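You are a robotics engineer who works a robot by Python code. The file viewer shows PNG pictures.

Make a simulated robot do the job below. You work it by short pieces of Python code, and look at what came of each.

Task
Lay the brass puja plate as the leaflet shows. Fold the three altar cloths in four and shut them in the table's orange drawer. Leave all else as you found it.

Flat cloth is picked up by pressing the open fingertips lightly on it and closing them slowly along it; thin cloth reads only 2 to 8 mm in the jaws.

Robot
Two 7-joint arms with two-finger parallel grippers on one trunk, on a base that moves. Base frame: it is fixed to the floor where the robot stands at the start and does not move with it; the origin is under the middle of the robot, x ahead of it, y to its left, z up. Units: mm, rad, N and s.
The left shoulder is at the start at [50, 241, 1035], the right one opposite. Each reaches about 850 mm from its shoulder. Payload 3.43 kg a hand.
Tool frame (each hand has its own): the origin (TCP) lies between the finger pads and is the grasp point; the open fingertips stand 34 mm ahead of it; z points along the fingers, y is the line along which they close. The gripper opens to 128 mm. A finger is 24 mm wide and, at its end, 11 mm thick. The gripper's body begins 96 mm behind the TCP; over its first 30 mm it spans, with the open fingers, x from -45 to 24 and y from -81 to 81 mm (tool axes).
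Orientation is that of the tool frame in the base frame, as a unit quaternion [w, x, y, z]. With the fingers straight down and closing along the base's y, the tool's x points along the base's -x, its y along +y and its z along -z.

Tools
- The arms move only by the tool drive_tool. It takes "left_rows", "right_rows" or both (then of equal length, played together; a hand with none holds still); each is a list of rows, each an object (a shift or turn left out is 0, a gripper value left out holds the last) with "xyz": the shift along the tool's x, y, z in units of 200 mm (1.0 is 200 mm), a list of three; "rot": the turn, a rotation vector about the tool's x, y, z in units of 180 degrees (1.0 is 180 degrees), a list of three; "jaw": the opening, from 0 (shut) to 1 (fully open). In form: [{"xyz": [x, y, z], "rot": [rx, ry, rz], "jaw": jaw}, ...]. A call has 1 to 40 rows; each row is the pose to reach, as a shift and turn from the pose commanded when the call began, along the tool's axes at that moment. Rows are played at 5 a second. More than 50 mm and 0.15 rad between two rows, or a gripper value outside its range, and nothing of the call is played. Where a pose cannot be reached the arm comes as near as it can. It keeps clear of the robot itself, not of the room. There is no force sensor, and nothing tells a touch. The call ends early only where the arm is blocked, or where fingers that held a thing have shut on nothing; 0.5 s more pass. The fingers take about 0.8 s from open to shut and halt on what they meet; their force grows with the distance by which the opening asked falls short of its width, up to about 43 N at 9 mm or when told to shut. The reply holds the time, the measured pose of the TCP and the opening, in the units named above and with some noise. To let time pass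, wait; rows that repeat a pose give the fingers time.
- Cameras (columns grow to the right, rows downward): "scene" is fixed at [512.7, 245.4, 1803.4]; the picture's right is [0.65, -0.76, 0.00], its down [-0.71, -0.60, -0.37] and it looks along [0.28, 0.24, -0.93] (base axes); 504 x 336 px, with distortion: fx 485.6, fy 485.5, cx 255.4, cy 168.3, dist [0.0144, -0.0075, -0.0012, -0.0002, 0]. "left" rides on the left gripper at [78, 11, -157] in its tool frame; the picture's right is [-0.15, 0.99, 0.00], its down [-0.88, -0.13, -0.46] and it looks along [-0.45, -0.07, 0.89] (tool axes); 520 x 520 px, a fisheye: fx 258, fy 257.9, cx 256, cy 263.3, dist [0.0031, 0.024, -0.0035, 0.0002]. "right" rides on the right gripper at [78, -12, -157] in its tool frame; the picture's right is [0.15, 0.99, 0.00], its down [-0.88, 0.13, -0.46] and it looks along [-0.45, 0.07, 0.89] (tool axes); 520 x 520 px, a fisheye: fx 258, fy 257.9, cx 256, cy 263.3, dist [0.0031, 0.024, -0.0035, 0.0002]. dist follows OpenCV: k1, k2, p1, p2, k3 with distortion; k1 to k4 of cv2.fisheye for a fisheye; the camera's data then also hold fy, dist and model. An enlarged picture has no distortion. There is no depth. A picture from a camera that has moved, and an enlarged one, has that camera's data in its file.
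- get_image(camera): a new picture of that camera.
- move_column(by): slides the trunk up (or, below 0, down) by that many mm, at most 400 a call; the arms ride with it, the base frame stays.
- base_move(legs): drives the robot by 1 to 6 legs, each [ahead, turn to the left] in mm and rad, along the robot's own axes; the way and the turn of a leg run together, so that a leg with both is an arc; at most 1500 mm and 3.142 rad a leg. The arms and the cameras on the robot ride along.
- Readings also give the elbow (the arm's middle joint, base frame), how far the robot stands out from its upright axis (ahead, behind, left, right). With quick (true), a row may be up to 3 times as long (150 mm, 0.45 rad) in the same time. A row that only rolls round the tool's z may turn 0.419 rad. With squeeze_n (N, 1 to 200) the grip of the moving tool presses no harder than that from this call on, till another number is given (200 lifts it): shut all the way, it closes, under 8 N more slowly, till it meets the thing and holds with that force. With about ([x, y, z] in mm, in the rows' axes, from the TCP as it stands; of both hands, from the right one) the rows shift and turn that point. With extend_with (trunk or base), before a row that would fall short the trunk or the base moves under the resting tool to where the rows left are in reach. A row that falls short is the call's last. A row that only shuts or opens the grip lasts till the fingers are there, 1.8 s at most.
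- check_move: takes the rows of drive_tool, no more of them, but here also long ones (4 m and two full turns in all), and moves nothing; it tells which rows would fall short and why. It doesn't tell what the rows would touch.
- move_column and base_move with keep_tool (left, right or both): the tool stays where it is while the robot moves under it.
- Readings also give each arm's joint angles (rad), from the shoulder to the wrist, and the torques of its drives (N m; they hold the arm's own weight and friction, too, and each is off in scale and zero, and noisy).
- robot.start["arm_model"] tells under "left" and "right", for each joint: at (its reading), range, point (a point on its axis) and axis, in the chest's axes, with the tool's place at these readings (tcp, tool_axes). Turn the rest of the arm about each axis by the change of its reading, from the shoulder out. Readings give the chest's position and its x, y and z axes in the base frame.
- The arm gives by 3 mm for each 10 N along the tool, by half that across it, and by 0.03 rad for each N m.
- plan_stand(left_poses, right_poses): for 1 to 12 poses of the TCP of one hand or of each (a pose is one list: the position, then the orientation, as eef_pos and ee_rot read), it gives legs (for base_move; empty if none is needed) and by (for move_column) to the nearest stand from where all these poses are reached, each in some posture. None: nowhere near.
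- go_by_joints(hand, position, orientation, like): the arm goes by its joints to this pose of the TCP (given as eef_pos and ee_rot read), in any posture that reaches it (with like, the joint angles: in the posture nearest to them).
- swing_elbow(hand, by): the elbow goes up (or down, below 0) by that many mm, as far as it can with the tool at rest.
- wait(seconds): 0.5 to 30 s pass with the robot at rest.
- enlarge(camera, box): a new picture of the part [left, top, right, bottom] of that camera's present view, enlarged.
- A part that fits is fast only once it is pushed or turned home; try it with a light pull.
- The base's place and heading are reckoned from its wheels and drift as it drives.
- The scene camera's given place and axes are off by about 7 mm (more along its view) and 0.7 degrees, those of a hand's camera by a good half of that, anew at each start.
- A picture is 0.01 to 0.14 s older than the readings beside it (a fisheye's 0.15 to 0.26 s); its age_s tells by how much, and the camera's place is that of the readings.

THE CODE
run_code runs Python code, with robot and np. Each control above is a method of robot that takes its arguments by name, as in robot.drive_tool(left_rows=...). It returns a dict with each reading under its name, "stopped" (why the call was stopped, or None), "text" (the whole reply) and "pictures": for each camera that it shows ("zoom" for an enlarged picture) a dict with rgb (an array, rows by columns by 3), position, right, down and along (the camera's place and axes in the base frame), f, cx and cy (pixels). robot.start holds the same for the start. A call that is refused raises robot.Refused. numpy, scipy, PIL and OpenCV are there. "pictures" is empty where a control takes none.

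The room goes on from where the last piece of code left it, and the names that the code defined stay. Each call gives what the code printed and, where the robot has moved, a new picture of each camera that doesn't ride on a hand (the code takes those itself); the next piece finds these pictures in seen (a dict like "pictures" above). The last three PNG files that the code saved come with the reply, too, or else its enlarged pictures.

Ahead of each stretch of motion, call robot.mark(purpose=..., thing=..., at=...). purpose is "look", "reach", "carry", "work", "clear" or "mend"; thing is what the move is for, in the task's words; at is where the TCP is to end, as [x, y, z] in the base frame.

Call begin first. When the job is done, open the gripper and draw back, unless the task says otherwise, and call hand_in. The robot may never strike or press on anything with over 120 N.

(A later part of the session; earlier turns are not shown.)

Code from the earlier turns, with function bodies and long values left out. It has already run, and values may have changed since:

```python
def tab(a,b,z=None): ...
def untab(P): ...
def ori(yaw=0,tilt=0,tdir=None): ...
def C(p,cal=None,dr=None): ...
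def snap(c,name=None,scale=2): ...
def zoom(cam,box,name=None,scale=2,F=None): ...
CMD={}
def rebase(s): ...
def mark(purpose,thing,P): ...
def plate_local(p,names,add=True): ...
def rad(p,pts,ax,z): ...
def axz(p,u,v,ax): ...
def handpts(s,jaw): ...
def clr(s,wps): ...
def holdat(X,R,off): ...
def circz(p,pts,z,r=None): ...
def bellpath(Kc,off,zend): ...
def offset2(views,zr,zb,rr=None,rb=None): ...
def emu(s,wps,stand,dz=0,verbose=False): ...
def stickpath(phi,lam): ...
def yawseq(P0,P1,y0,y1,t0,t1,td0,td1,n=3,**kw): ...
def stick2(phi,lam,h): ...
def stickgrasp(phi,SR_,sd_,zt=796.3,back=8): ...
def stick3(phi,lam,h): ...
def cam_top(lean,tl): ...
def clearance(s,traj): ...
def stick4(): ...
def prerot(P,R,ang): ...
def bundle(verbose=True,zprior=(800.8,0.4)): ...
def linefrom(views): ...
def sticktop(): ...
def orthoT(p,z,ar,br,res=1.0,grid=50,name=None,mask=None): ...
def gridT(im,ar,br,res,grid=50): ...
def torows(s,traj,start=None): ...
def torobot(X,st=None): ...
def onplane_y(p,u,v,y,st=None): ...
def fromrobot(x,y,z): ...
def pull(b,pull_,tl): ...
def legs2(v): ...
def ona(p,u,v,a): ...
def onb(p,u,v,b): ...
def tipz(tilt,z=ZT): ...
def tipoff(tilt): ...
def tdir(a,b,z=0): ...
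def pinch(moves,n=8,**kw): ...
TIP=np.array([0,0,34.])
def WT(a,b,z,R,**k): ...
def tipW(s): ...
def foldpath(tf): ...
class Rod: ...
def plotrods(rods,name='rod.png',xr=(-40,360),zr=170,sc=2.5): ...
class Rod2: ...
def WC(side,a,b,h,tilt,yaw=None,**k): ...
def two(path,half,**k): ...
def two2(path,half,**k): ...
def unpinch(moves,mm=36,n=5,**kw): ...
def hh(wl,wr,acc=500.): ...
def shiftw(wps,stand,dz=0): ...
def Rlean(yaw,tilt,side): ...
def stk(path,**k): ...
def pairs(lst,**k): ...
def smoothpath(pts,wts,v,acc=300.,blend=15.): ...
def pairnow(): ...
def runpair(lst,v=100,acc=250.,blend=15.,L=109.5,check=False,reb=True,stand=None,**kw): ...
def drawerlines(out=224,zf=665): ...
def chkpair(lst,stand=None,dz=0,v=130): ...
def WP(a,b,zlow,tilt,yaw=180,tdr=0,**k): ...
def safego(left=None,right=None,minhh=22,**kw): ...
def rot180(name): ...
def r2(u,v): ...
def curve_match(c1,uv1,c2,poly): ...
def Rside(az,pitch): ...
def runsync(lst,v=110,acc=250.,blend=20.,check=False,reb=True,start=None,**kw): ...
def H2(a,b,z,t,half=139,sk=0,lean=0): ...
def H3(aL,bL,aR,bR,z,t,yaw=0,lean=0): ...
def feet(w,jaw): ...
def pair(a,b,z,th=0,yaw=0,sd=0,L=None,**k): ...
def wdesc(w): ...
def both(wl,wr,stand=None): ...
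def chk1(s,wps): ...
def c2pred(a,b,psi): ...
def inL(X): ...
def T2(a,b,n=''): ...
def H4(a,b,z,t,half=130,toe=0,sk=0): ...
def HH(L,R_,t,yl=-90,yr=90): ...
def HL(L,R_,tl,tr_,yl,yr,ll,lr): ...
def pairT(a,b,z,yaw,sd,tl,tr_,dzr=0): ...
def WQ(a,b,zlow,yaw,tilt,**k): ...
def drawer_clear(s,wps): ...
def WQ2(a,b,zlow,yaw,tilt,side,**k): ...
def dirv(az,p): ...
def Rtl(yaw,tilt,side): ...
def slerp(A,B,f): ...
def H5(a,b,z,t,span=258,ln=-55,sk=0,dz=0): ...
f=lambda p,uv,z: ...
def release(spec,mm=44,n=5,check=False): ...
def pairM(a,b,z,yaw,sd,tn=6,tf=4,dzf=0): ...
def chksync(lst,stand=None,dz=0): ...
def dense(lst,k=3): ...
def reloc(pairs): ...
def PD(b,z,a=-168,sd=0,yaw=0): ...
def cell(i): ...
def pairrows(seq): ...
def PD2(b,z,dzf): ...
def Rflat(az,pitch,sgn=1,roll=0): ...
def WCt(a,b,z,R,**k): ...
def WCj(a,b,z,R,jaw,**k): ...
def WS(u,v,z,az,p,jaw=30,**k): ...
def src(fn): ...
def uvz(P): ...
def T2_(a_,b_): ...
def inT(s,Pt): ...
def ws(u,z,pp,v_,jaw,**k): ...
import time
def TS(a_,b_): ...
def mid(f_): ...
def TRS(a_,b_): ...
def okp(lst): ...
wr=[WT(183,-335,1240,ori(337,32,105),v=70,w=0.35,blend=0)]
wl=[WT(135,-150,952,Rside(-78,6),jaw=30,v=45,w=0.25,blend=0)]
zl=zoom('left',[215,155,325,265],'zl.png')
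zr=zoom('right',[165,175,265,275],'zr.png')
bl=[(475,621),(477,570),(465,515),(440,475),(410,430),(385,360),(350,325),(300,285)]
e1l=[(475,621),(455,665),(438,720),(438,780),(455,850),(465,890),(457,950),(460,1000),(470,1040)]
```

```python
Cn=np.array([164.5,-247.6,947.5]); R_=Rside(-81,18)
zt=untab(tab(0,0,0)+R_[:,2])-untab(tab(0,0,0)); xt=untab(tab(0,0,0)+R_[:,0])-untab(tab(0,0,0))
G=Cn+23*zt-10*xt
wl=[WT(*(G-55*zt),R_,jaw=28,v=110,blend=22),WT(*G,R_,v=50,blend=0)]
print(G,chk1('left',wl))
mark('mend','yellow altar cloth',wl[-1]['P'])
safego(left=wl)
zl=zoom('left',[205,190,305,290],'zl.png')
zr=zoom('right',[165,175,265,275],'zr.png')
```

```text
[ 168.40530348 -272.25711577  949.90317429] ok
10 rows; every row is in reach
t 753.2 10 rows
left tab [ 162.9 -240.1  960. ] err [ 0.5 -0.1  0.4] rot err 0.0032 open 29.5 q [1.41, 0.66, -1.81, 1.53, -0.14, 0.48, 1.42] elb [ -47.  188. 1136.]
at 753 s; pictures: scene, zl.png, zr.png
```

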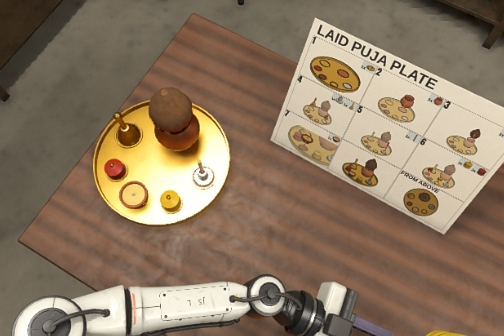

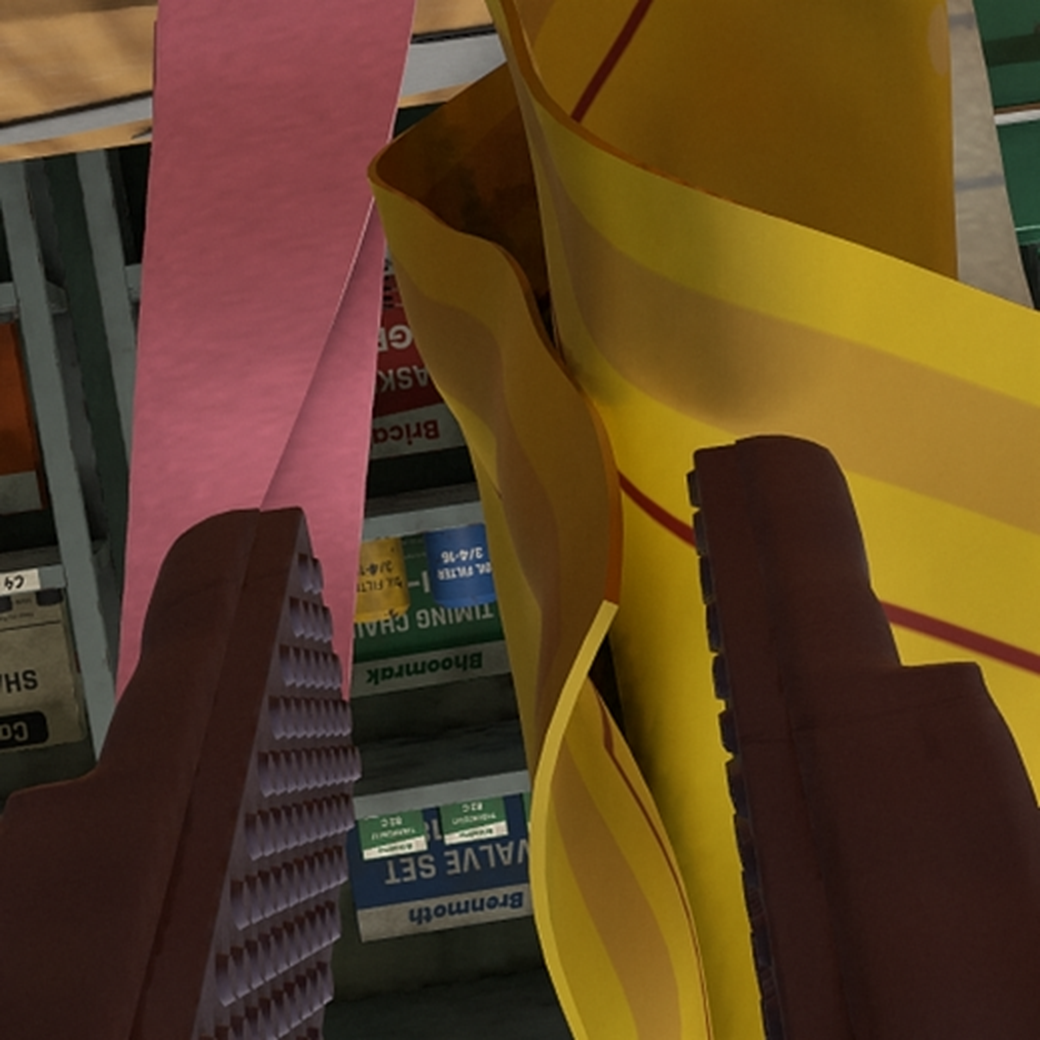

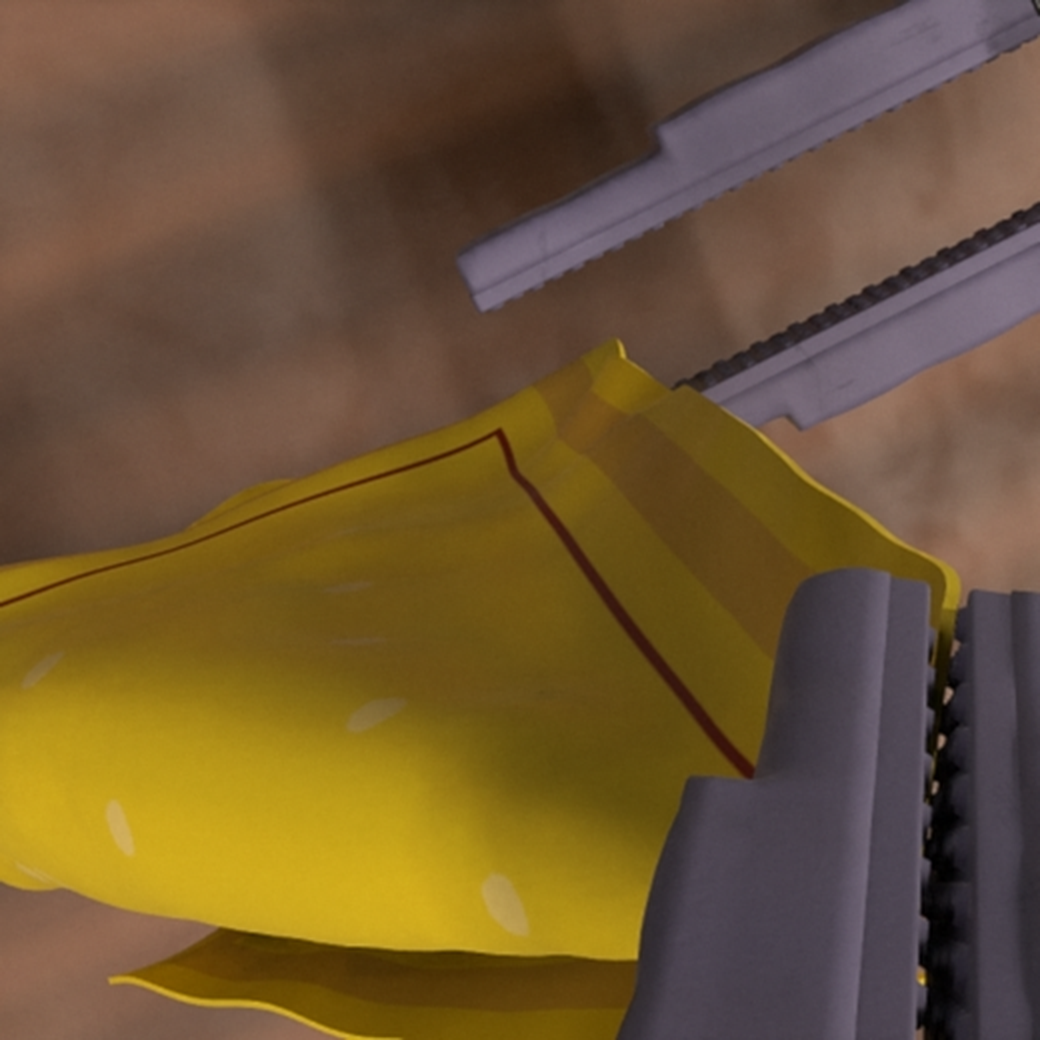

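```python
X,e=T2_((611,603),(622,350)); print(X,e,inT('left',X)); t_=inT('left',X)
if 5<t_[2]<20 and 2<t_[0]<15:
    rebase('left'); d=CMD['left'][1]@np.array([0,3.0,0])
    pinch({'left':d},n=4)
zl=zoom('left',[205,190,305,290],'zl.png')
zr=zoom('right',[165,175,265,275],'zr.png')
```

```text
[ 169.8 -246.4  947.4] 2.1 [ 9.7  5.9 10.8]
t 755.5 5 rows
left tab [ 165.6 -239.6  960.5] err [ 0.3  0.  -0.5] rot err 0.0 open 1.9 q [1.41, 0.66, -1.81, 1.52, -0.14, 0.49, 1.42] elb [ -47.  187. 1136.]
at 756 s; pictures: scene, zl.png, zr.png
```

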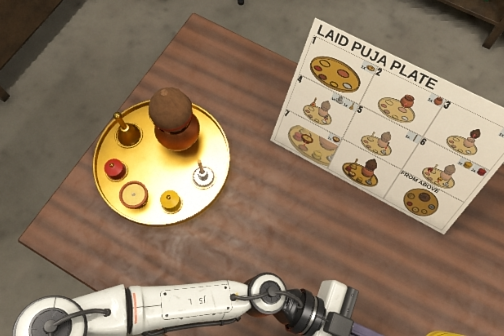

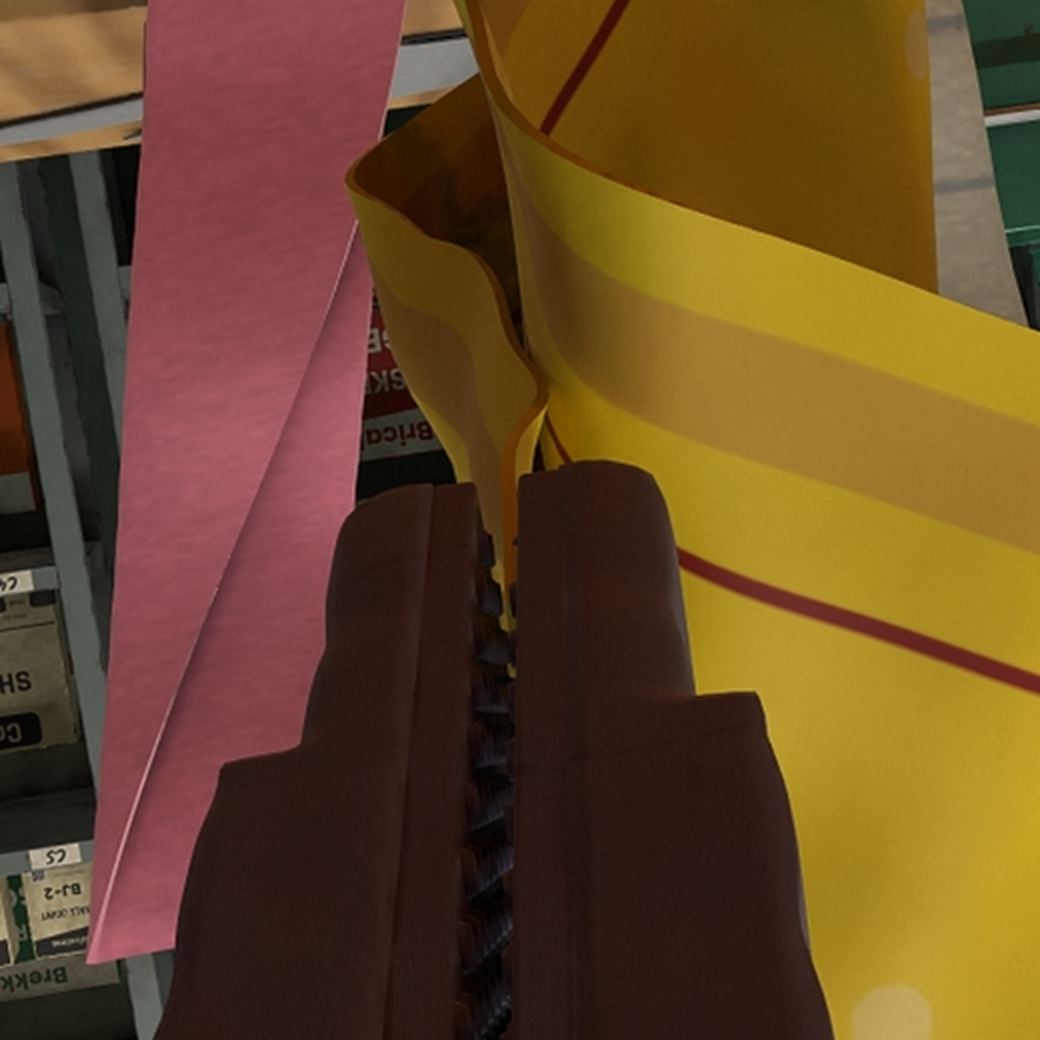

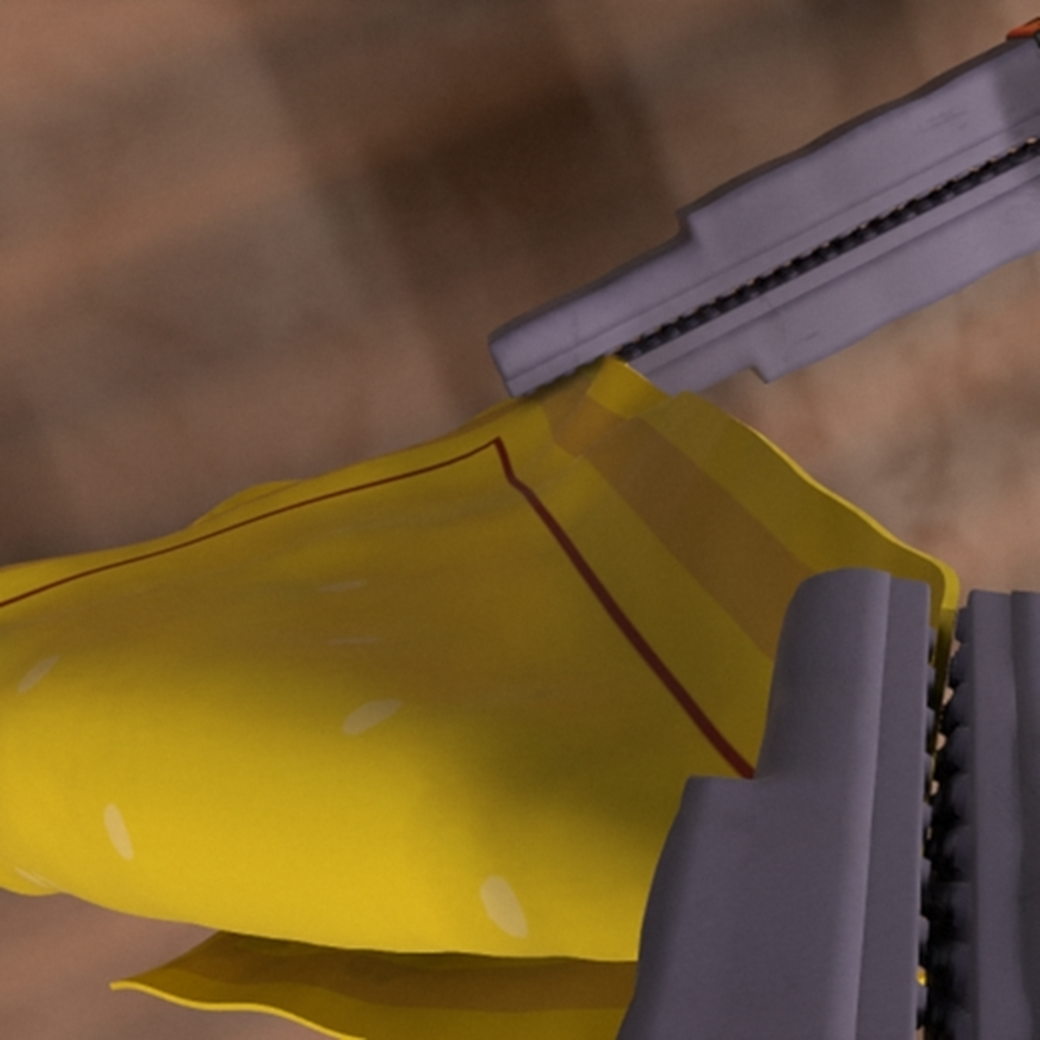

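```python
def spreadpath(end,sp0=272,sp1=282,rise=28):
    rebase('left'); rebase('right'); L0=tipW('left'); R0_=tipW('right'); RL,RR=CMD['left'][1],CMD['right'][1]
    def mid(f_):
        c=(1-f_)*(L0+R0_)/2+f_*(np.array(end[0])+np.array(end[2]))/2+np.array([0,0,rise*np.sin(np.pi*f_)])
        d0=(R0_-L0)/np.linalg.norm(R0_-L0); d1=np.array(end[2])-np.array(end[0]); d1=d1/np.linalg.norm(d1); ang=np.arccos(d0@d1)
        d=(np.sin((1-f_)*ang)*d0+np.sin(f_*ang)*d1)/np.sin(ang)
        return (tuple(c-d*sp0/2),slerp(RL,end[1],f_),tuple(c+d*sp0/2),slerp(RR,end[3],min(1,f_*1.25)))
    return [mid(f_) for f_ in(0.2,0.4,0.6,0.8)]+[end]
BL=-117
end=H5(290,BL,1125,20,span=282,dz=12)
spread=spreadpath(end,275)
if runsync(spread,v=120,check=True):
    mark('mend','yellow altar cloth',holdat(tab(*end[0]),end[1],TIP))
    runsync(spread,v=120)
time.sleep(3.5)
pl=snap('left'); pr=snap('right'); ps=snap('scene')
zs=zoom('scene',[390,245,504,336],'zs.png',F=ps); zr=zoom('right',[120,70,380,330],'zr.png',F=pr); zl=zoom('left',[180,175,290,285],'zl.png',F=pl)
```

```text
span 273..295 hands 247 {'left': {}, 'right': {}}
19 rows; every row is in reach
span 273..295 hands 247 {'left': {}, 'right': {}}
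19 rows; every row is in reach
t 759.9 19 rows
left tab [ 278.2 -117.9 1157.2] err [-0.   0.9 -0.3] rot err 0.005 open 1.9 q [2.21, 0.14, -2.2, 0.94, -0.97, 1.3, 2.2] elb [ -46.   37. 1358.]
right tab [ 283.6 -425.8 1154.9] err [-0.  -1.1  0.4] rot err 0.011 open 1.9 q [1.71, 0.62, -1.47, 0.74, -0.68, 1.4, -1.63] elb [ -46. -636. 1221.]
at 762 s; pictures: scene, zs.png, zr.png, zl.png
```

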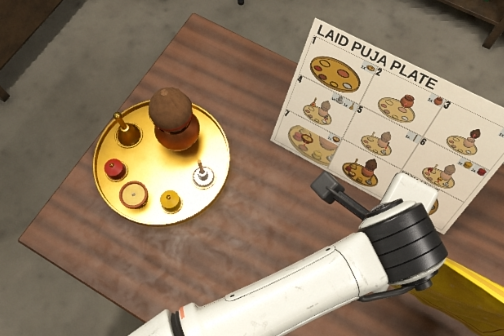

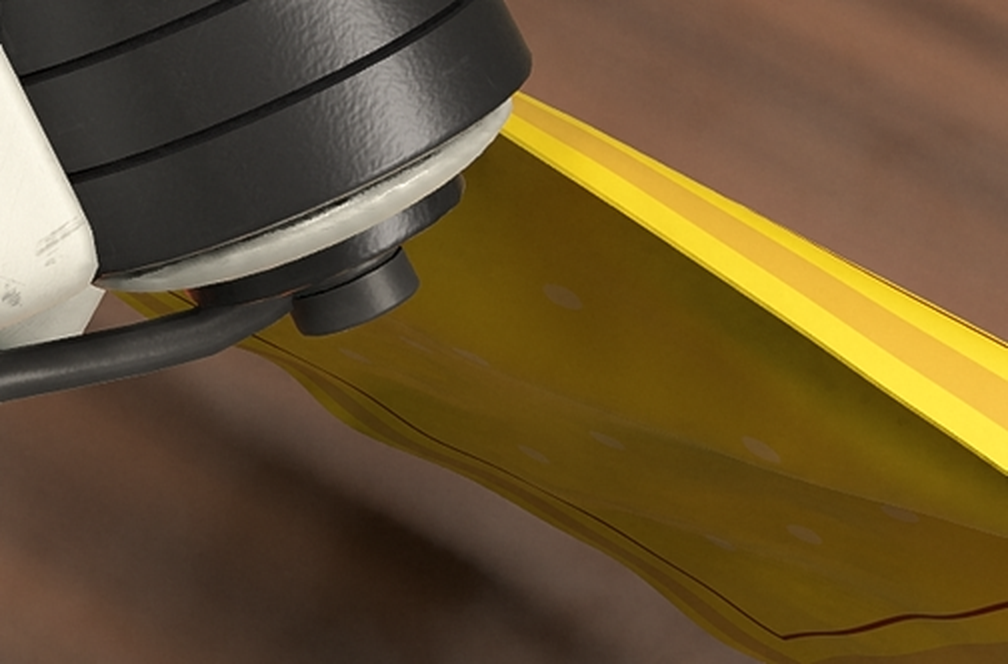

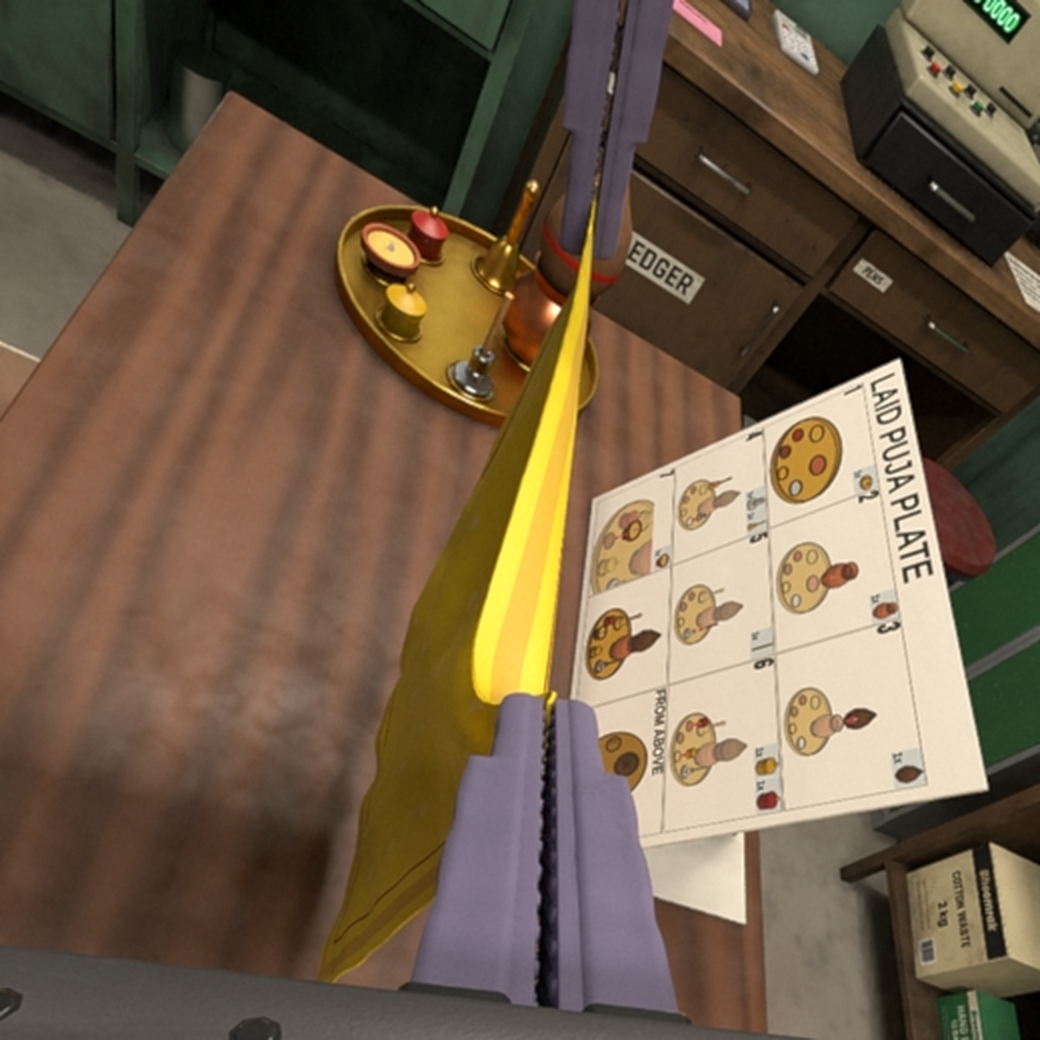

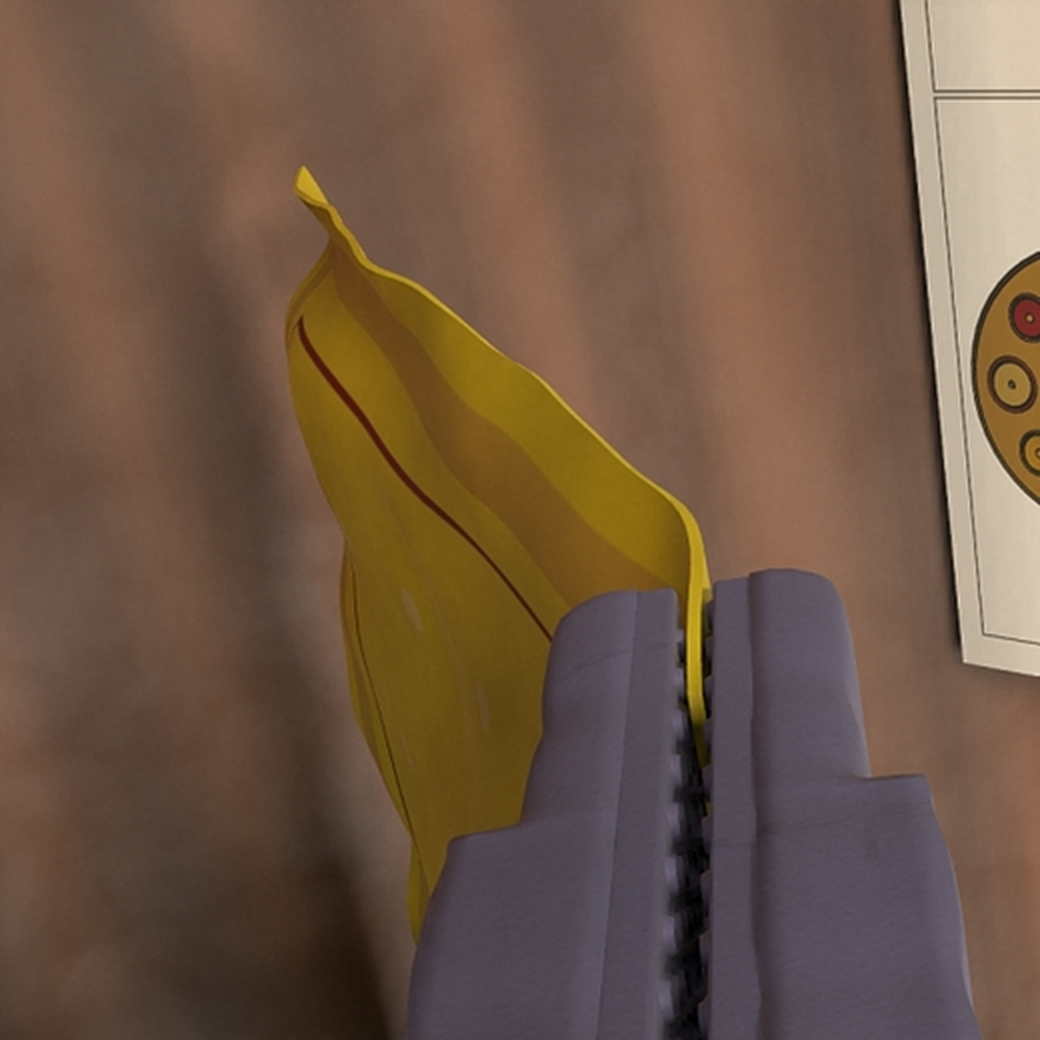

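```python
print('LR red',TRS((336,941),(783,637)),'LL',f(zl,(303,167),832))
print(tipW('left'),tipW('right'))
SP=288; DZ=8
drag=[H5(288,BL,1096,21,SP,dz=DZ),H5(220,BL,1068,25,SP,dz=DZ),H5(128,BL,1055,25,SP,dz=DZ)]
mark('work','yellow altar cloth',holdat(tab(*drag[-1][0]),drag[-1][1],TIP))
runsync(drag,v=100)
pl=snap('left'); pr=snap('right'); ps=snap('scene'); zl=zoom('left',[170,150,310,290],'zl.png',F=pl); zr=zoom('right',[130,70,390,330],'zr.png',F=pr); zs=zoom('scene',[290,270,420,336],'zs.png',F=ps)
```

```text
LR red (array([ 294.5, -386.5,  864. ]), 1.2) LL [ 308.3 -113.1  832. ]
[ 290.00133379 -117.97847807 1125.30165601] [ 290.09096615 -397.75875735 1136.82228879]
span 281..288 hands 254 {'left': {}, 'right': {}}
13 rows; every row is in reach
t 764.9 13 rows
left tab [ 113.8 -116.5 1086.7] err [-0.1 -0.5 -0.9] rot err 0.0085 open 1.9 q [2.49, 0.42, -2.25, 1.96, -1.27, 1.0, 2.87] elb [-115.  124. 1407.]
right tab [ 119.8 -432.5 1081. ] err [-0.  -0.3 -0.3] rot err 0.0072 open 1.9 q [1.57, 1.27, -1.5, 1.79, -0.74, 0.96, -1.53] elb [-196. -760. 1184.]
at 765 s; pictures: scene, zl.png, zr.png, zs.png
```

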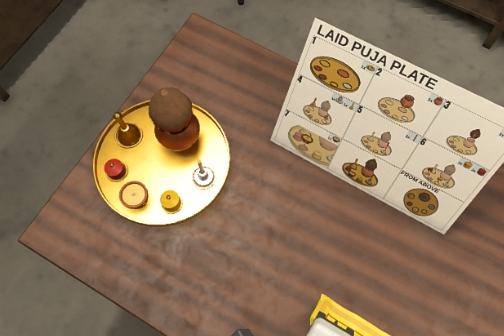

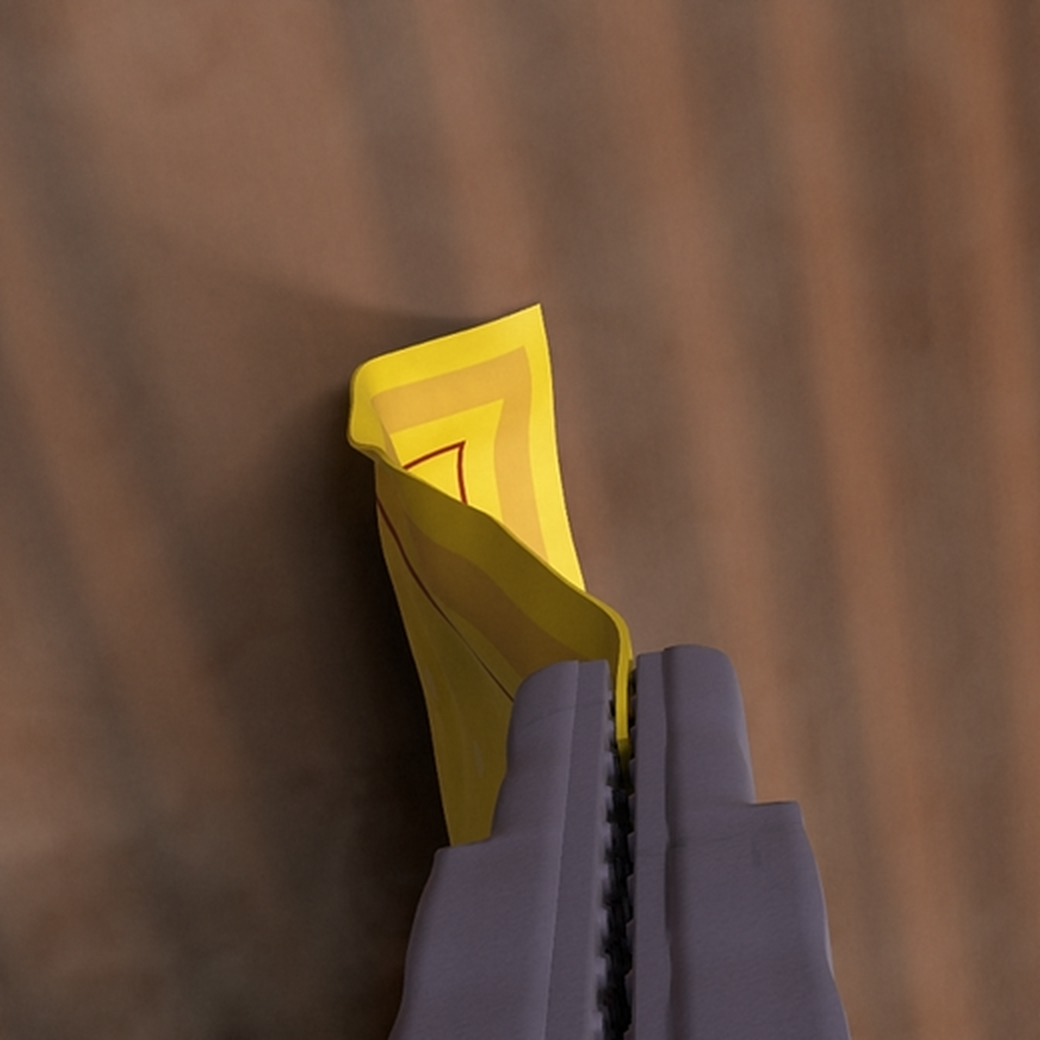

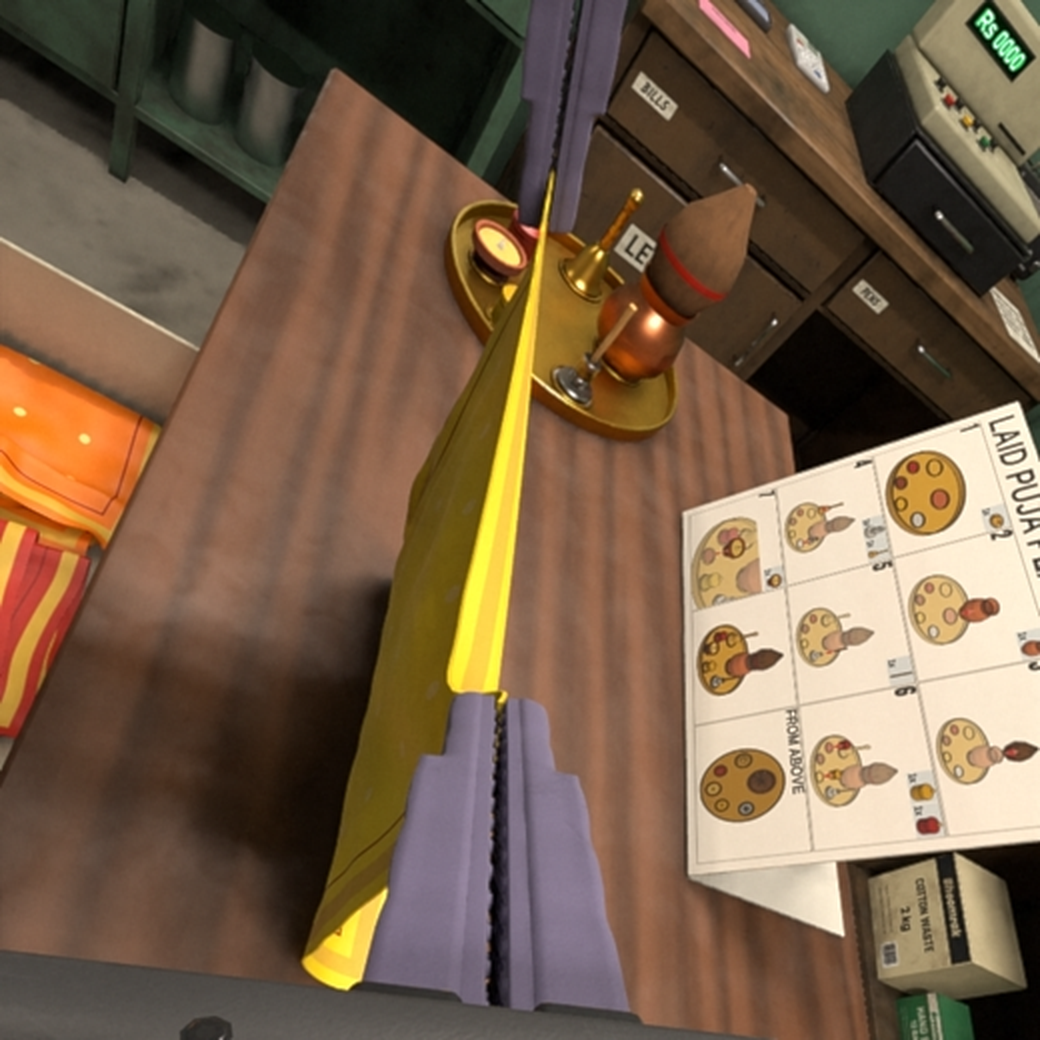

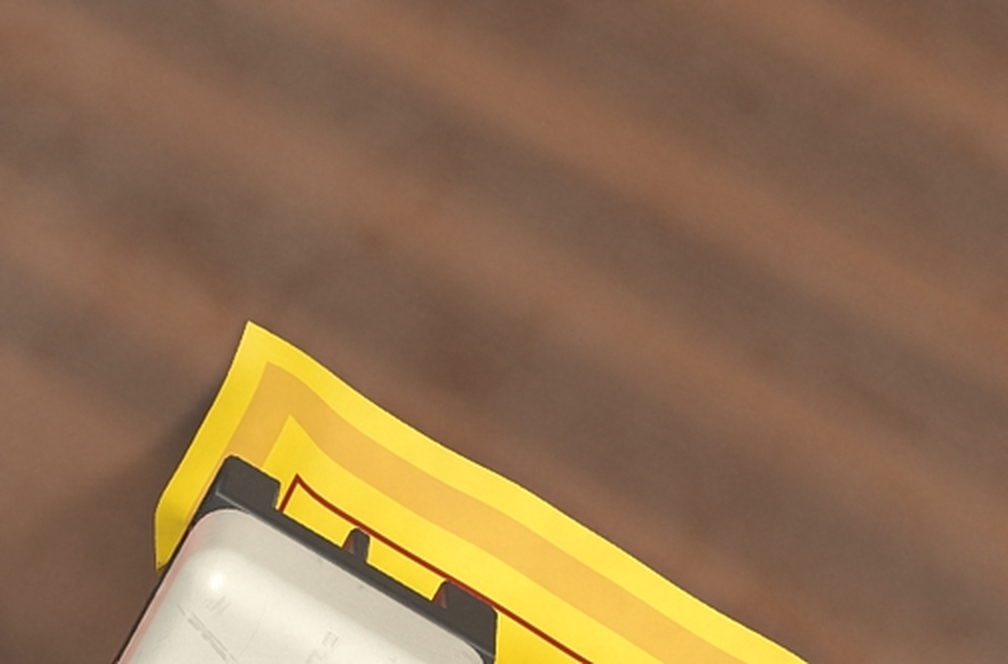

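```python
print('LL',TS((539,304),(248,321)),f(zl,(539,304),801),'edge',f(zl,(585,590),801),'red',f(zl,(464,443),802))
print([f(zs,uv,801) for uv in[(520,484),(680,592),(806,662)]])
print('right side',f(zr,(345,988),801),f(zr,(325,985),802))
```

```text
LL (array([ 216.7, -106.5,  804.4]), 2.7) [ 216.4 -109.4  801. ] edge [ 215.2 -186.3  801. ] red [ 189.2 -138.6  802. ]
[array([ 217.8, -183.2,  801. ]), array([ 214.7, -229.7,  801. ]), array([ 215.6, -264.1,  801. ])]
right side [ 188.2 -417.7  801. ] [ 176.  -418.7  802. ]
at 765 s; pictures: none, as the robot has not moved
```

```python
BL=-121; SP=288
fold=[H5(102,-118,1007,19,SP,dz=DZ),H5(64,-120,954,9,SP,-53,dz=DZ),H5(49,BL,930,6,SP,-52,dz=DZ),H5(65,BL,912,0,SP,-50,dz=DZ),H5(111,BL,888,-3,SP,-49,dz=7,sk=0),H5(165,BL,845,-4,SP,-47,dz=5,sk=2)]
mark('work','yellow altar cloth',holdat(tab(*fold[-1][0]),fold[-1][1],TIP))
runsync(fold,v=100,blend=12)
pl=snap('left'); pr=snap('right'); ps=snap('scene'); zl=zoom('left',[130,130,330,330],'zl.png',F=pl); zr=zoom('right',[120,70,380,330],'zr.png',F=pr)
```

```text
span 288..288 hands 261 {'left': {'table': 44.5}, 'right': {'table': 40.8}}
20 rows; every row is in reach
t 769.8 20 rows
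left tab [ 169.7 -121.2  878.3] err [-0.3  0.1  0.6] rot err 0.0037 open 1.9 q [1.79, 0.22, -2.21, 1.23, -1.08, 1.16, 2.38] elb [   0.   64. 1238.]
right tab [ 165.3 -434.2  873.3] err [-0.8  0.2 -0.2] rot err 0.0091 open 1.9 q [1.33, 0.83, -1.67, 1.16, -0.73, 1.15, -1.53] elb [ -91. -687. 1128.]
at 770 s; pictures: scene, zl.png, zr.png
```

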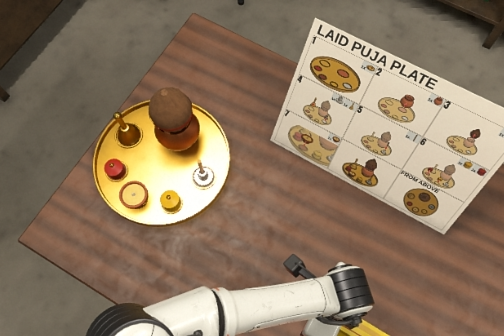

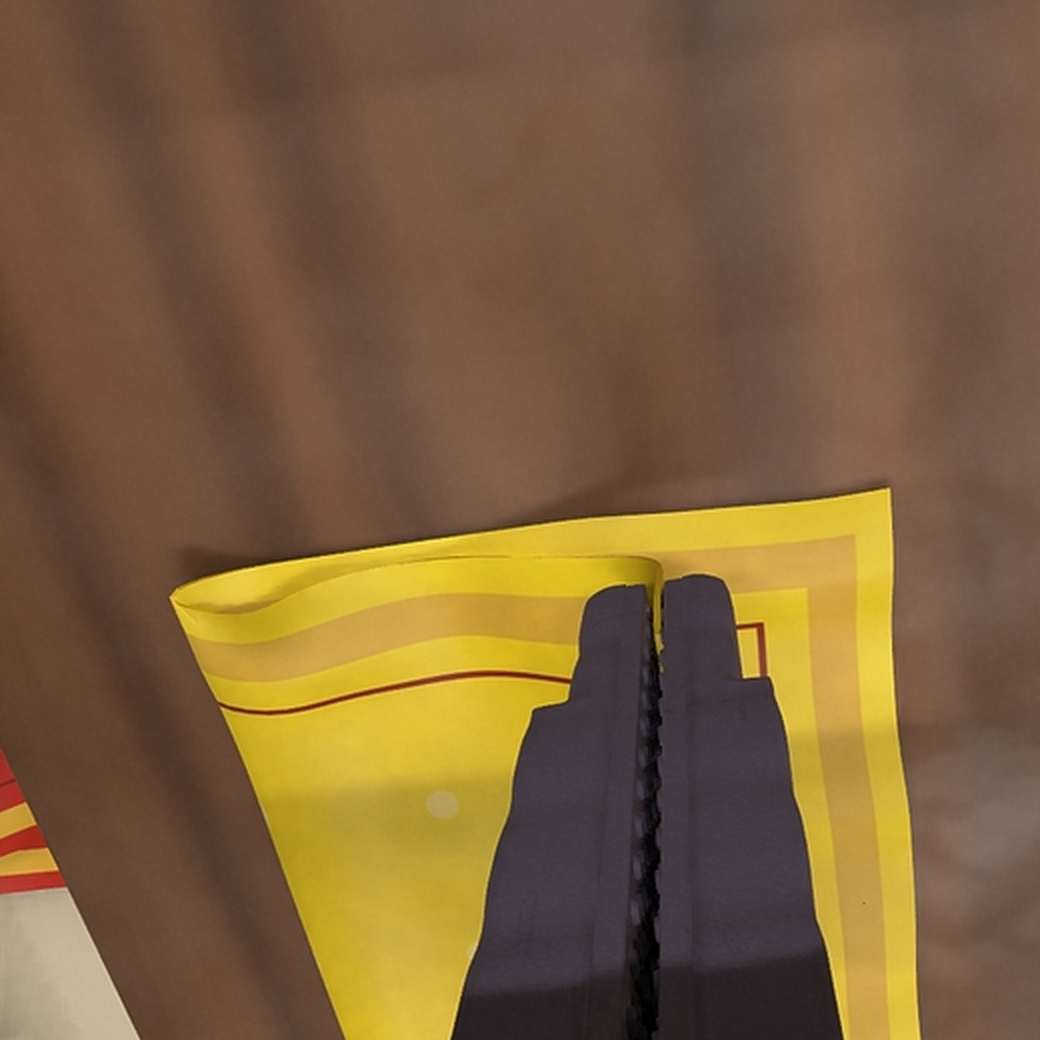

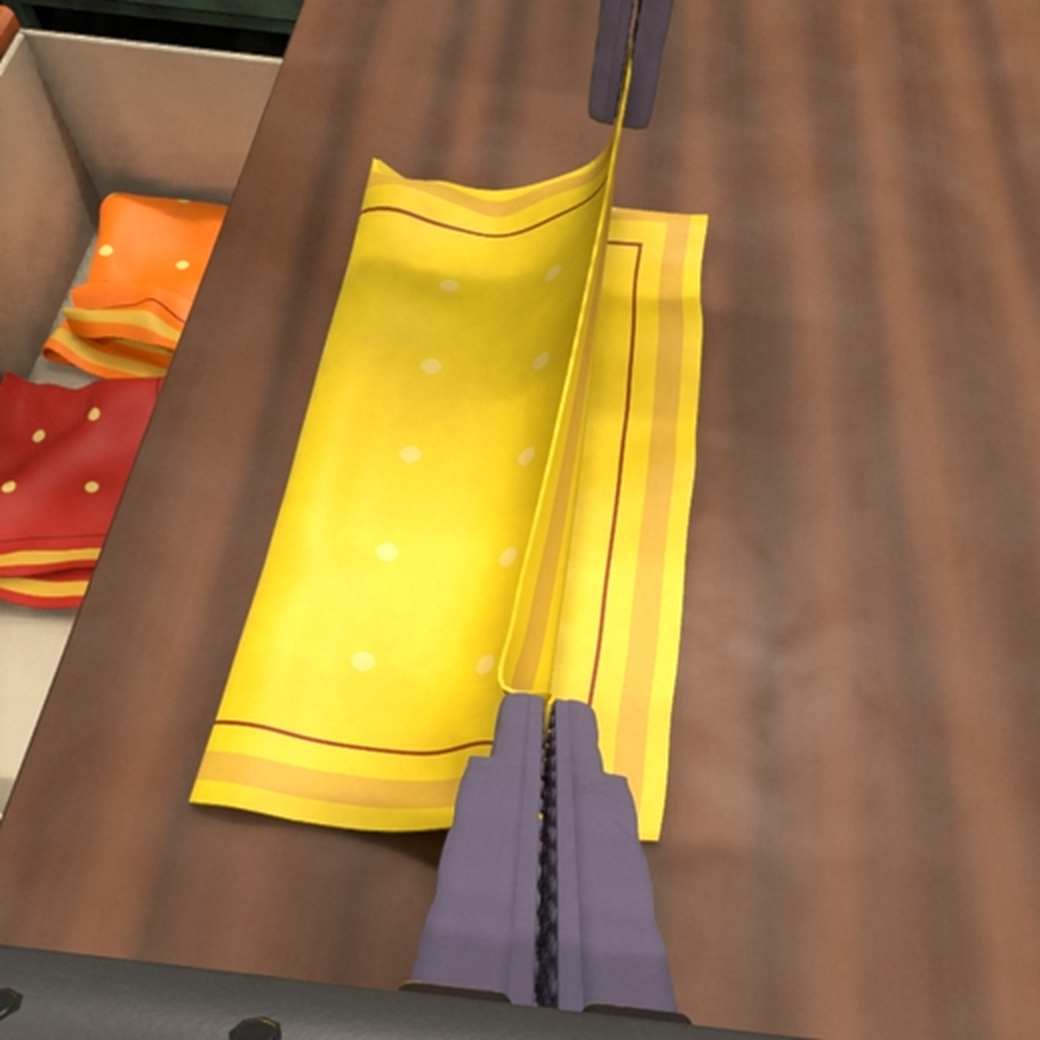

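```python
print('LL',T2_((889,488),(708,215)),'LR',f(zr,(657,840),801),'edge',f(zr,(694,500),801),f(zr,(678,690),801))
print('dot top',T2_((442,805),(449,285)))
for uv in [(449,285),(430,366),(410,454),(387,551),(363,661)]: print('top row1',f(zr,uv,805))
print('fold left end',T2_((171,598),(373,158)),'foldR',f(zr,(190,800),808),f(zr,(280,500),808))
print('bottom left edge',[f(zl,uv,802).tolist() for uv in[(780,505),(600,517),(400,547),(250,563)]])
print('bottom red line',T2_((763,624),(640,244)))
sideL=[(200,612),(260,605),(330,577),(400,562),(470,556),(560,556),(630,558),(655,566)]
for uv in [(405,178),(450,183),(490,190),(530,186),(570,175)]: print(curve_match(C(zr),uv,C(zl),sideL))
redL=[(220,706),(270,712),(340,700),(420,682),(500,674),(570,680)]
for uv in [(385,207),(430,222),(490,236),(550,222)]: print('top red',curve_match(C(zr),uv,C(zl),redL))
```

```text
LL (array([ 213.4, -111.2,  802.9]), 0.8) LR [ 205.1 -419.5  801. ] edge [ 213.1 -277.1  801. ] [ 209.9 -362.7  801. ]
dot top (array([ 101.2, -176.1,  803.2]), 0.1)
top row1 [ 101.8 -178.6  805. ]
top row1 [ 100.7 -226.6  805. ]
top row1 [  99.9 -273.4  805. ]
top row1 [  98.8 -319.9  805. ]
top row1 [  98.3 -366.8  805. ]
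fold left end (array([  58.2, -112.5,  811.9]), 0.0) foldR [  54.  -424.8  808. ] [  56.5 -304.6  808. ]
bottom left edge [[190.2, -112.1, 802.0], [152.2, -109.8, 802.0], [107.6, -110.8, 802.0], [73.2, -110.1, 802.0]]
bottom red line (array([ 183.5, -137.7,  804. ]), 0.2)
(array([  73.2, -117.8,  808.3]), 0.0, array([250., 606.]))
(array([  93.3, -114.1,  806. ]), 0.1, array([336., 576.]))
(array([ 111.7, -113.5,  804.6]), 0.0, array([418., 560.]))
(array([ 130.1, -113.4,  808.2]), 0.2, array([496., 556.]))
(array([ 148.4, -113.5,  814.6]), 0.0, array([578., 556.]))
top red (array([  68.6, -142.3,  810.6]), 0.0, array([262., 711.]))
top red (array([  88.4, -143.1,  806.9]), 0.0, array([350., 698.]))
top red (array([ 115.3, -142.8,  803.5]), 0.0, array([467., 677.]))
top red (array([ 141.5, -142.2,  812.1]), 0.7, array([570., 680.]))
at 770 s; pictures: none, as the robot has not moved
```

```python
fin=[((179,-115.5,832),Rtl(-90,-3,0),(169,-403.5,837),Rtl(270,-3,-46)),((186.5,-115,816),Rtl(-90,-2,0),(176,-403,821),Rtl(270,-2,-45)),((187.5,-115.5,807.5),Rtl(-90,0,0),(177.5,-403,813.5),Rtl(270,0,-45))]
mark('work','yellow altar cloth',holdat(tab(*fin[-1][0]),fin[-1][1],TIP))
runsync(fin,v=55,blend=8)
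pl=snap('left'); pr=snap('right'); ps=snap('scene'); zl=zoom('left',[120,130,330,340],'zl.png',F=pl); zr=zoom('right',[110,70,370,330],'zr.png',F=pr)
```

```text
span 288..288 hands 261 {'left': {'table': 7.8}, 'right': {'table': 5.3}}
6 rows; every row is in reach
t 771.6 6 rows
left tab [ 186.5 -115.3  843.6] err [ 1.  -0.1 -2.1] rot err 0.0034 open 1.9 q [1.7, 0.23, -2.18, 1.18, -1.2, 1.1, 2.4] elb [   5.   67. 1211.]
right tab [ 177.5 -426.7  841.4] err [ 0.1 -0.4 -3.9] rot err 0.0054 open 1.9 q [1.28, 0.78, -1.66, 1.1, -0.77, 1.08, -1.6] elb [ -83. -673. 1114.]
at 772 s; pictures: scene, zl.png, zr.png
```

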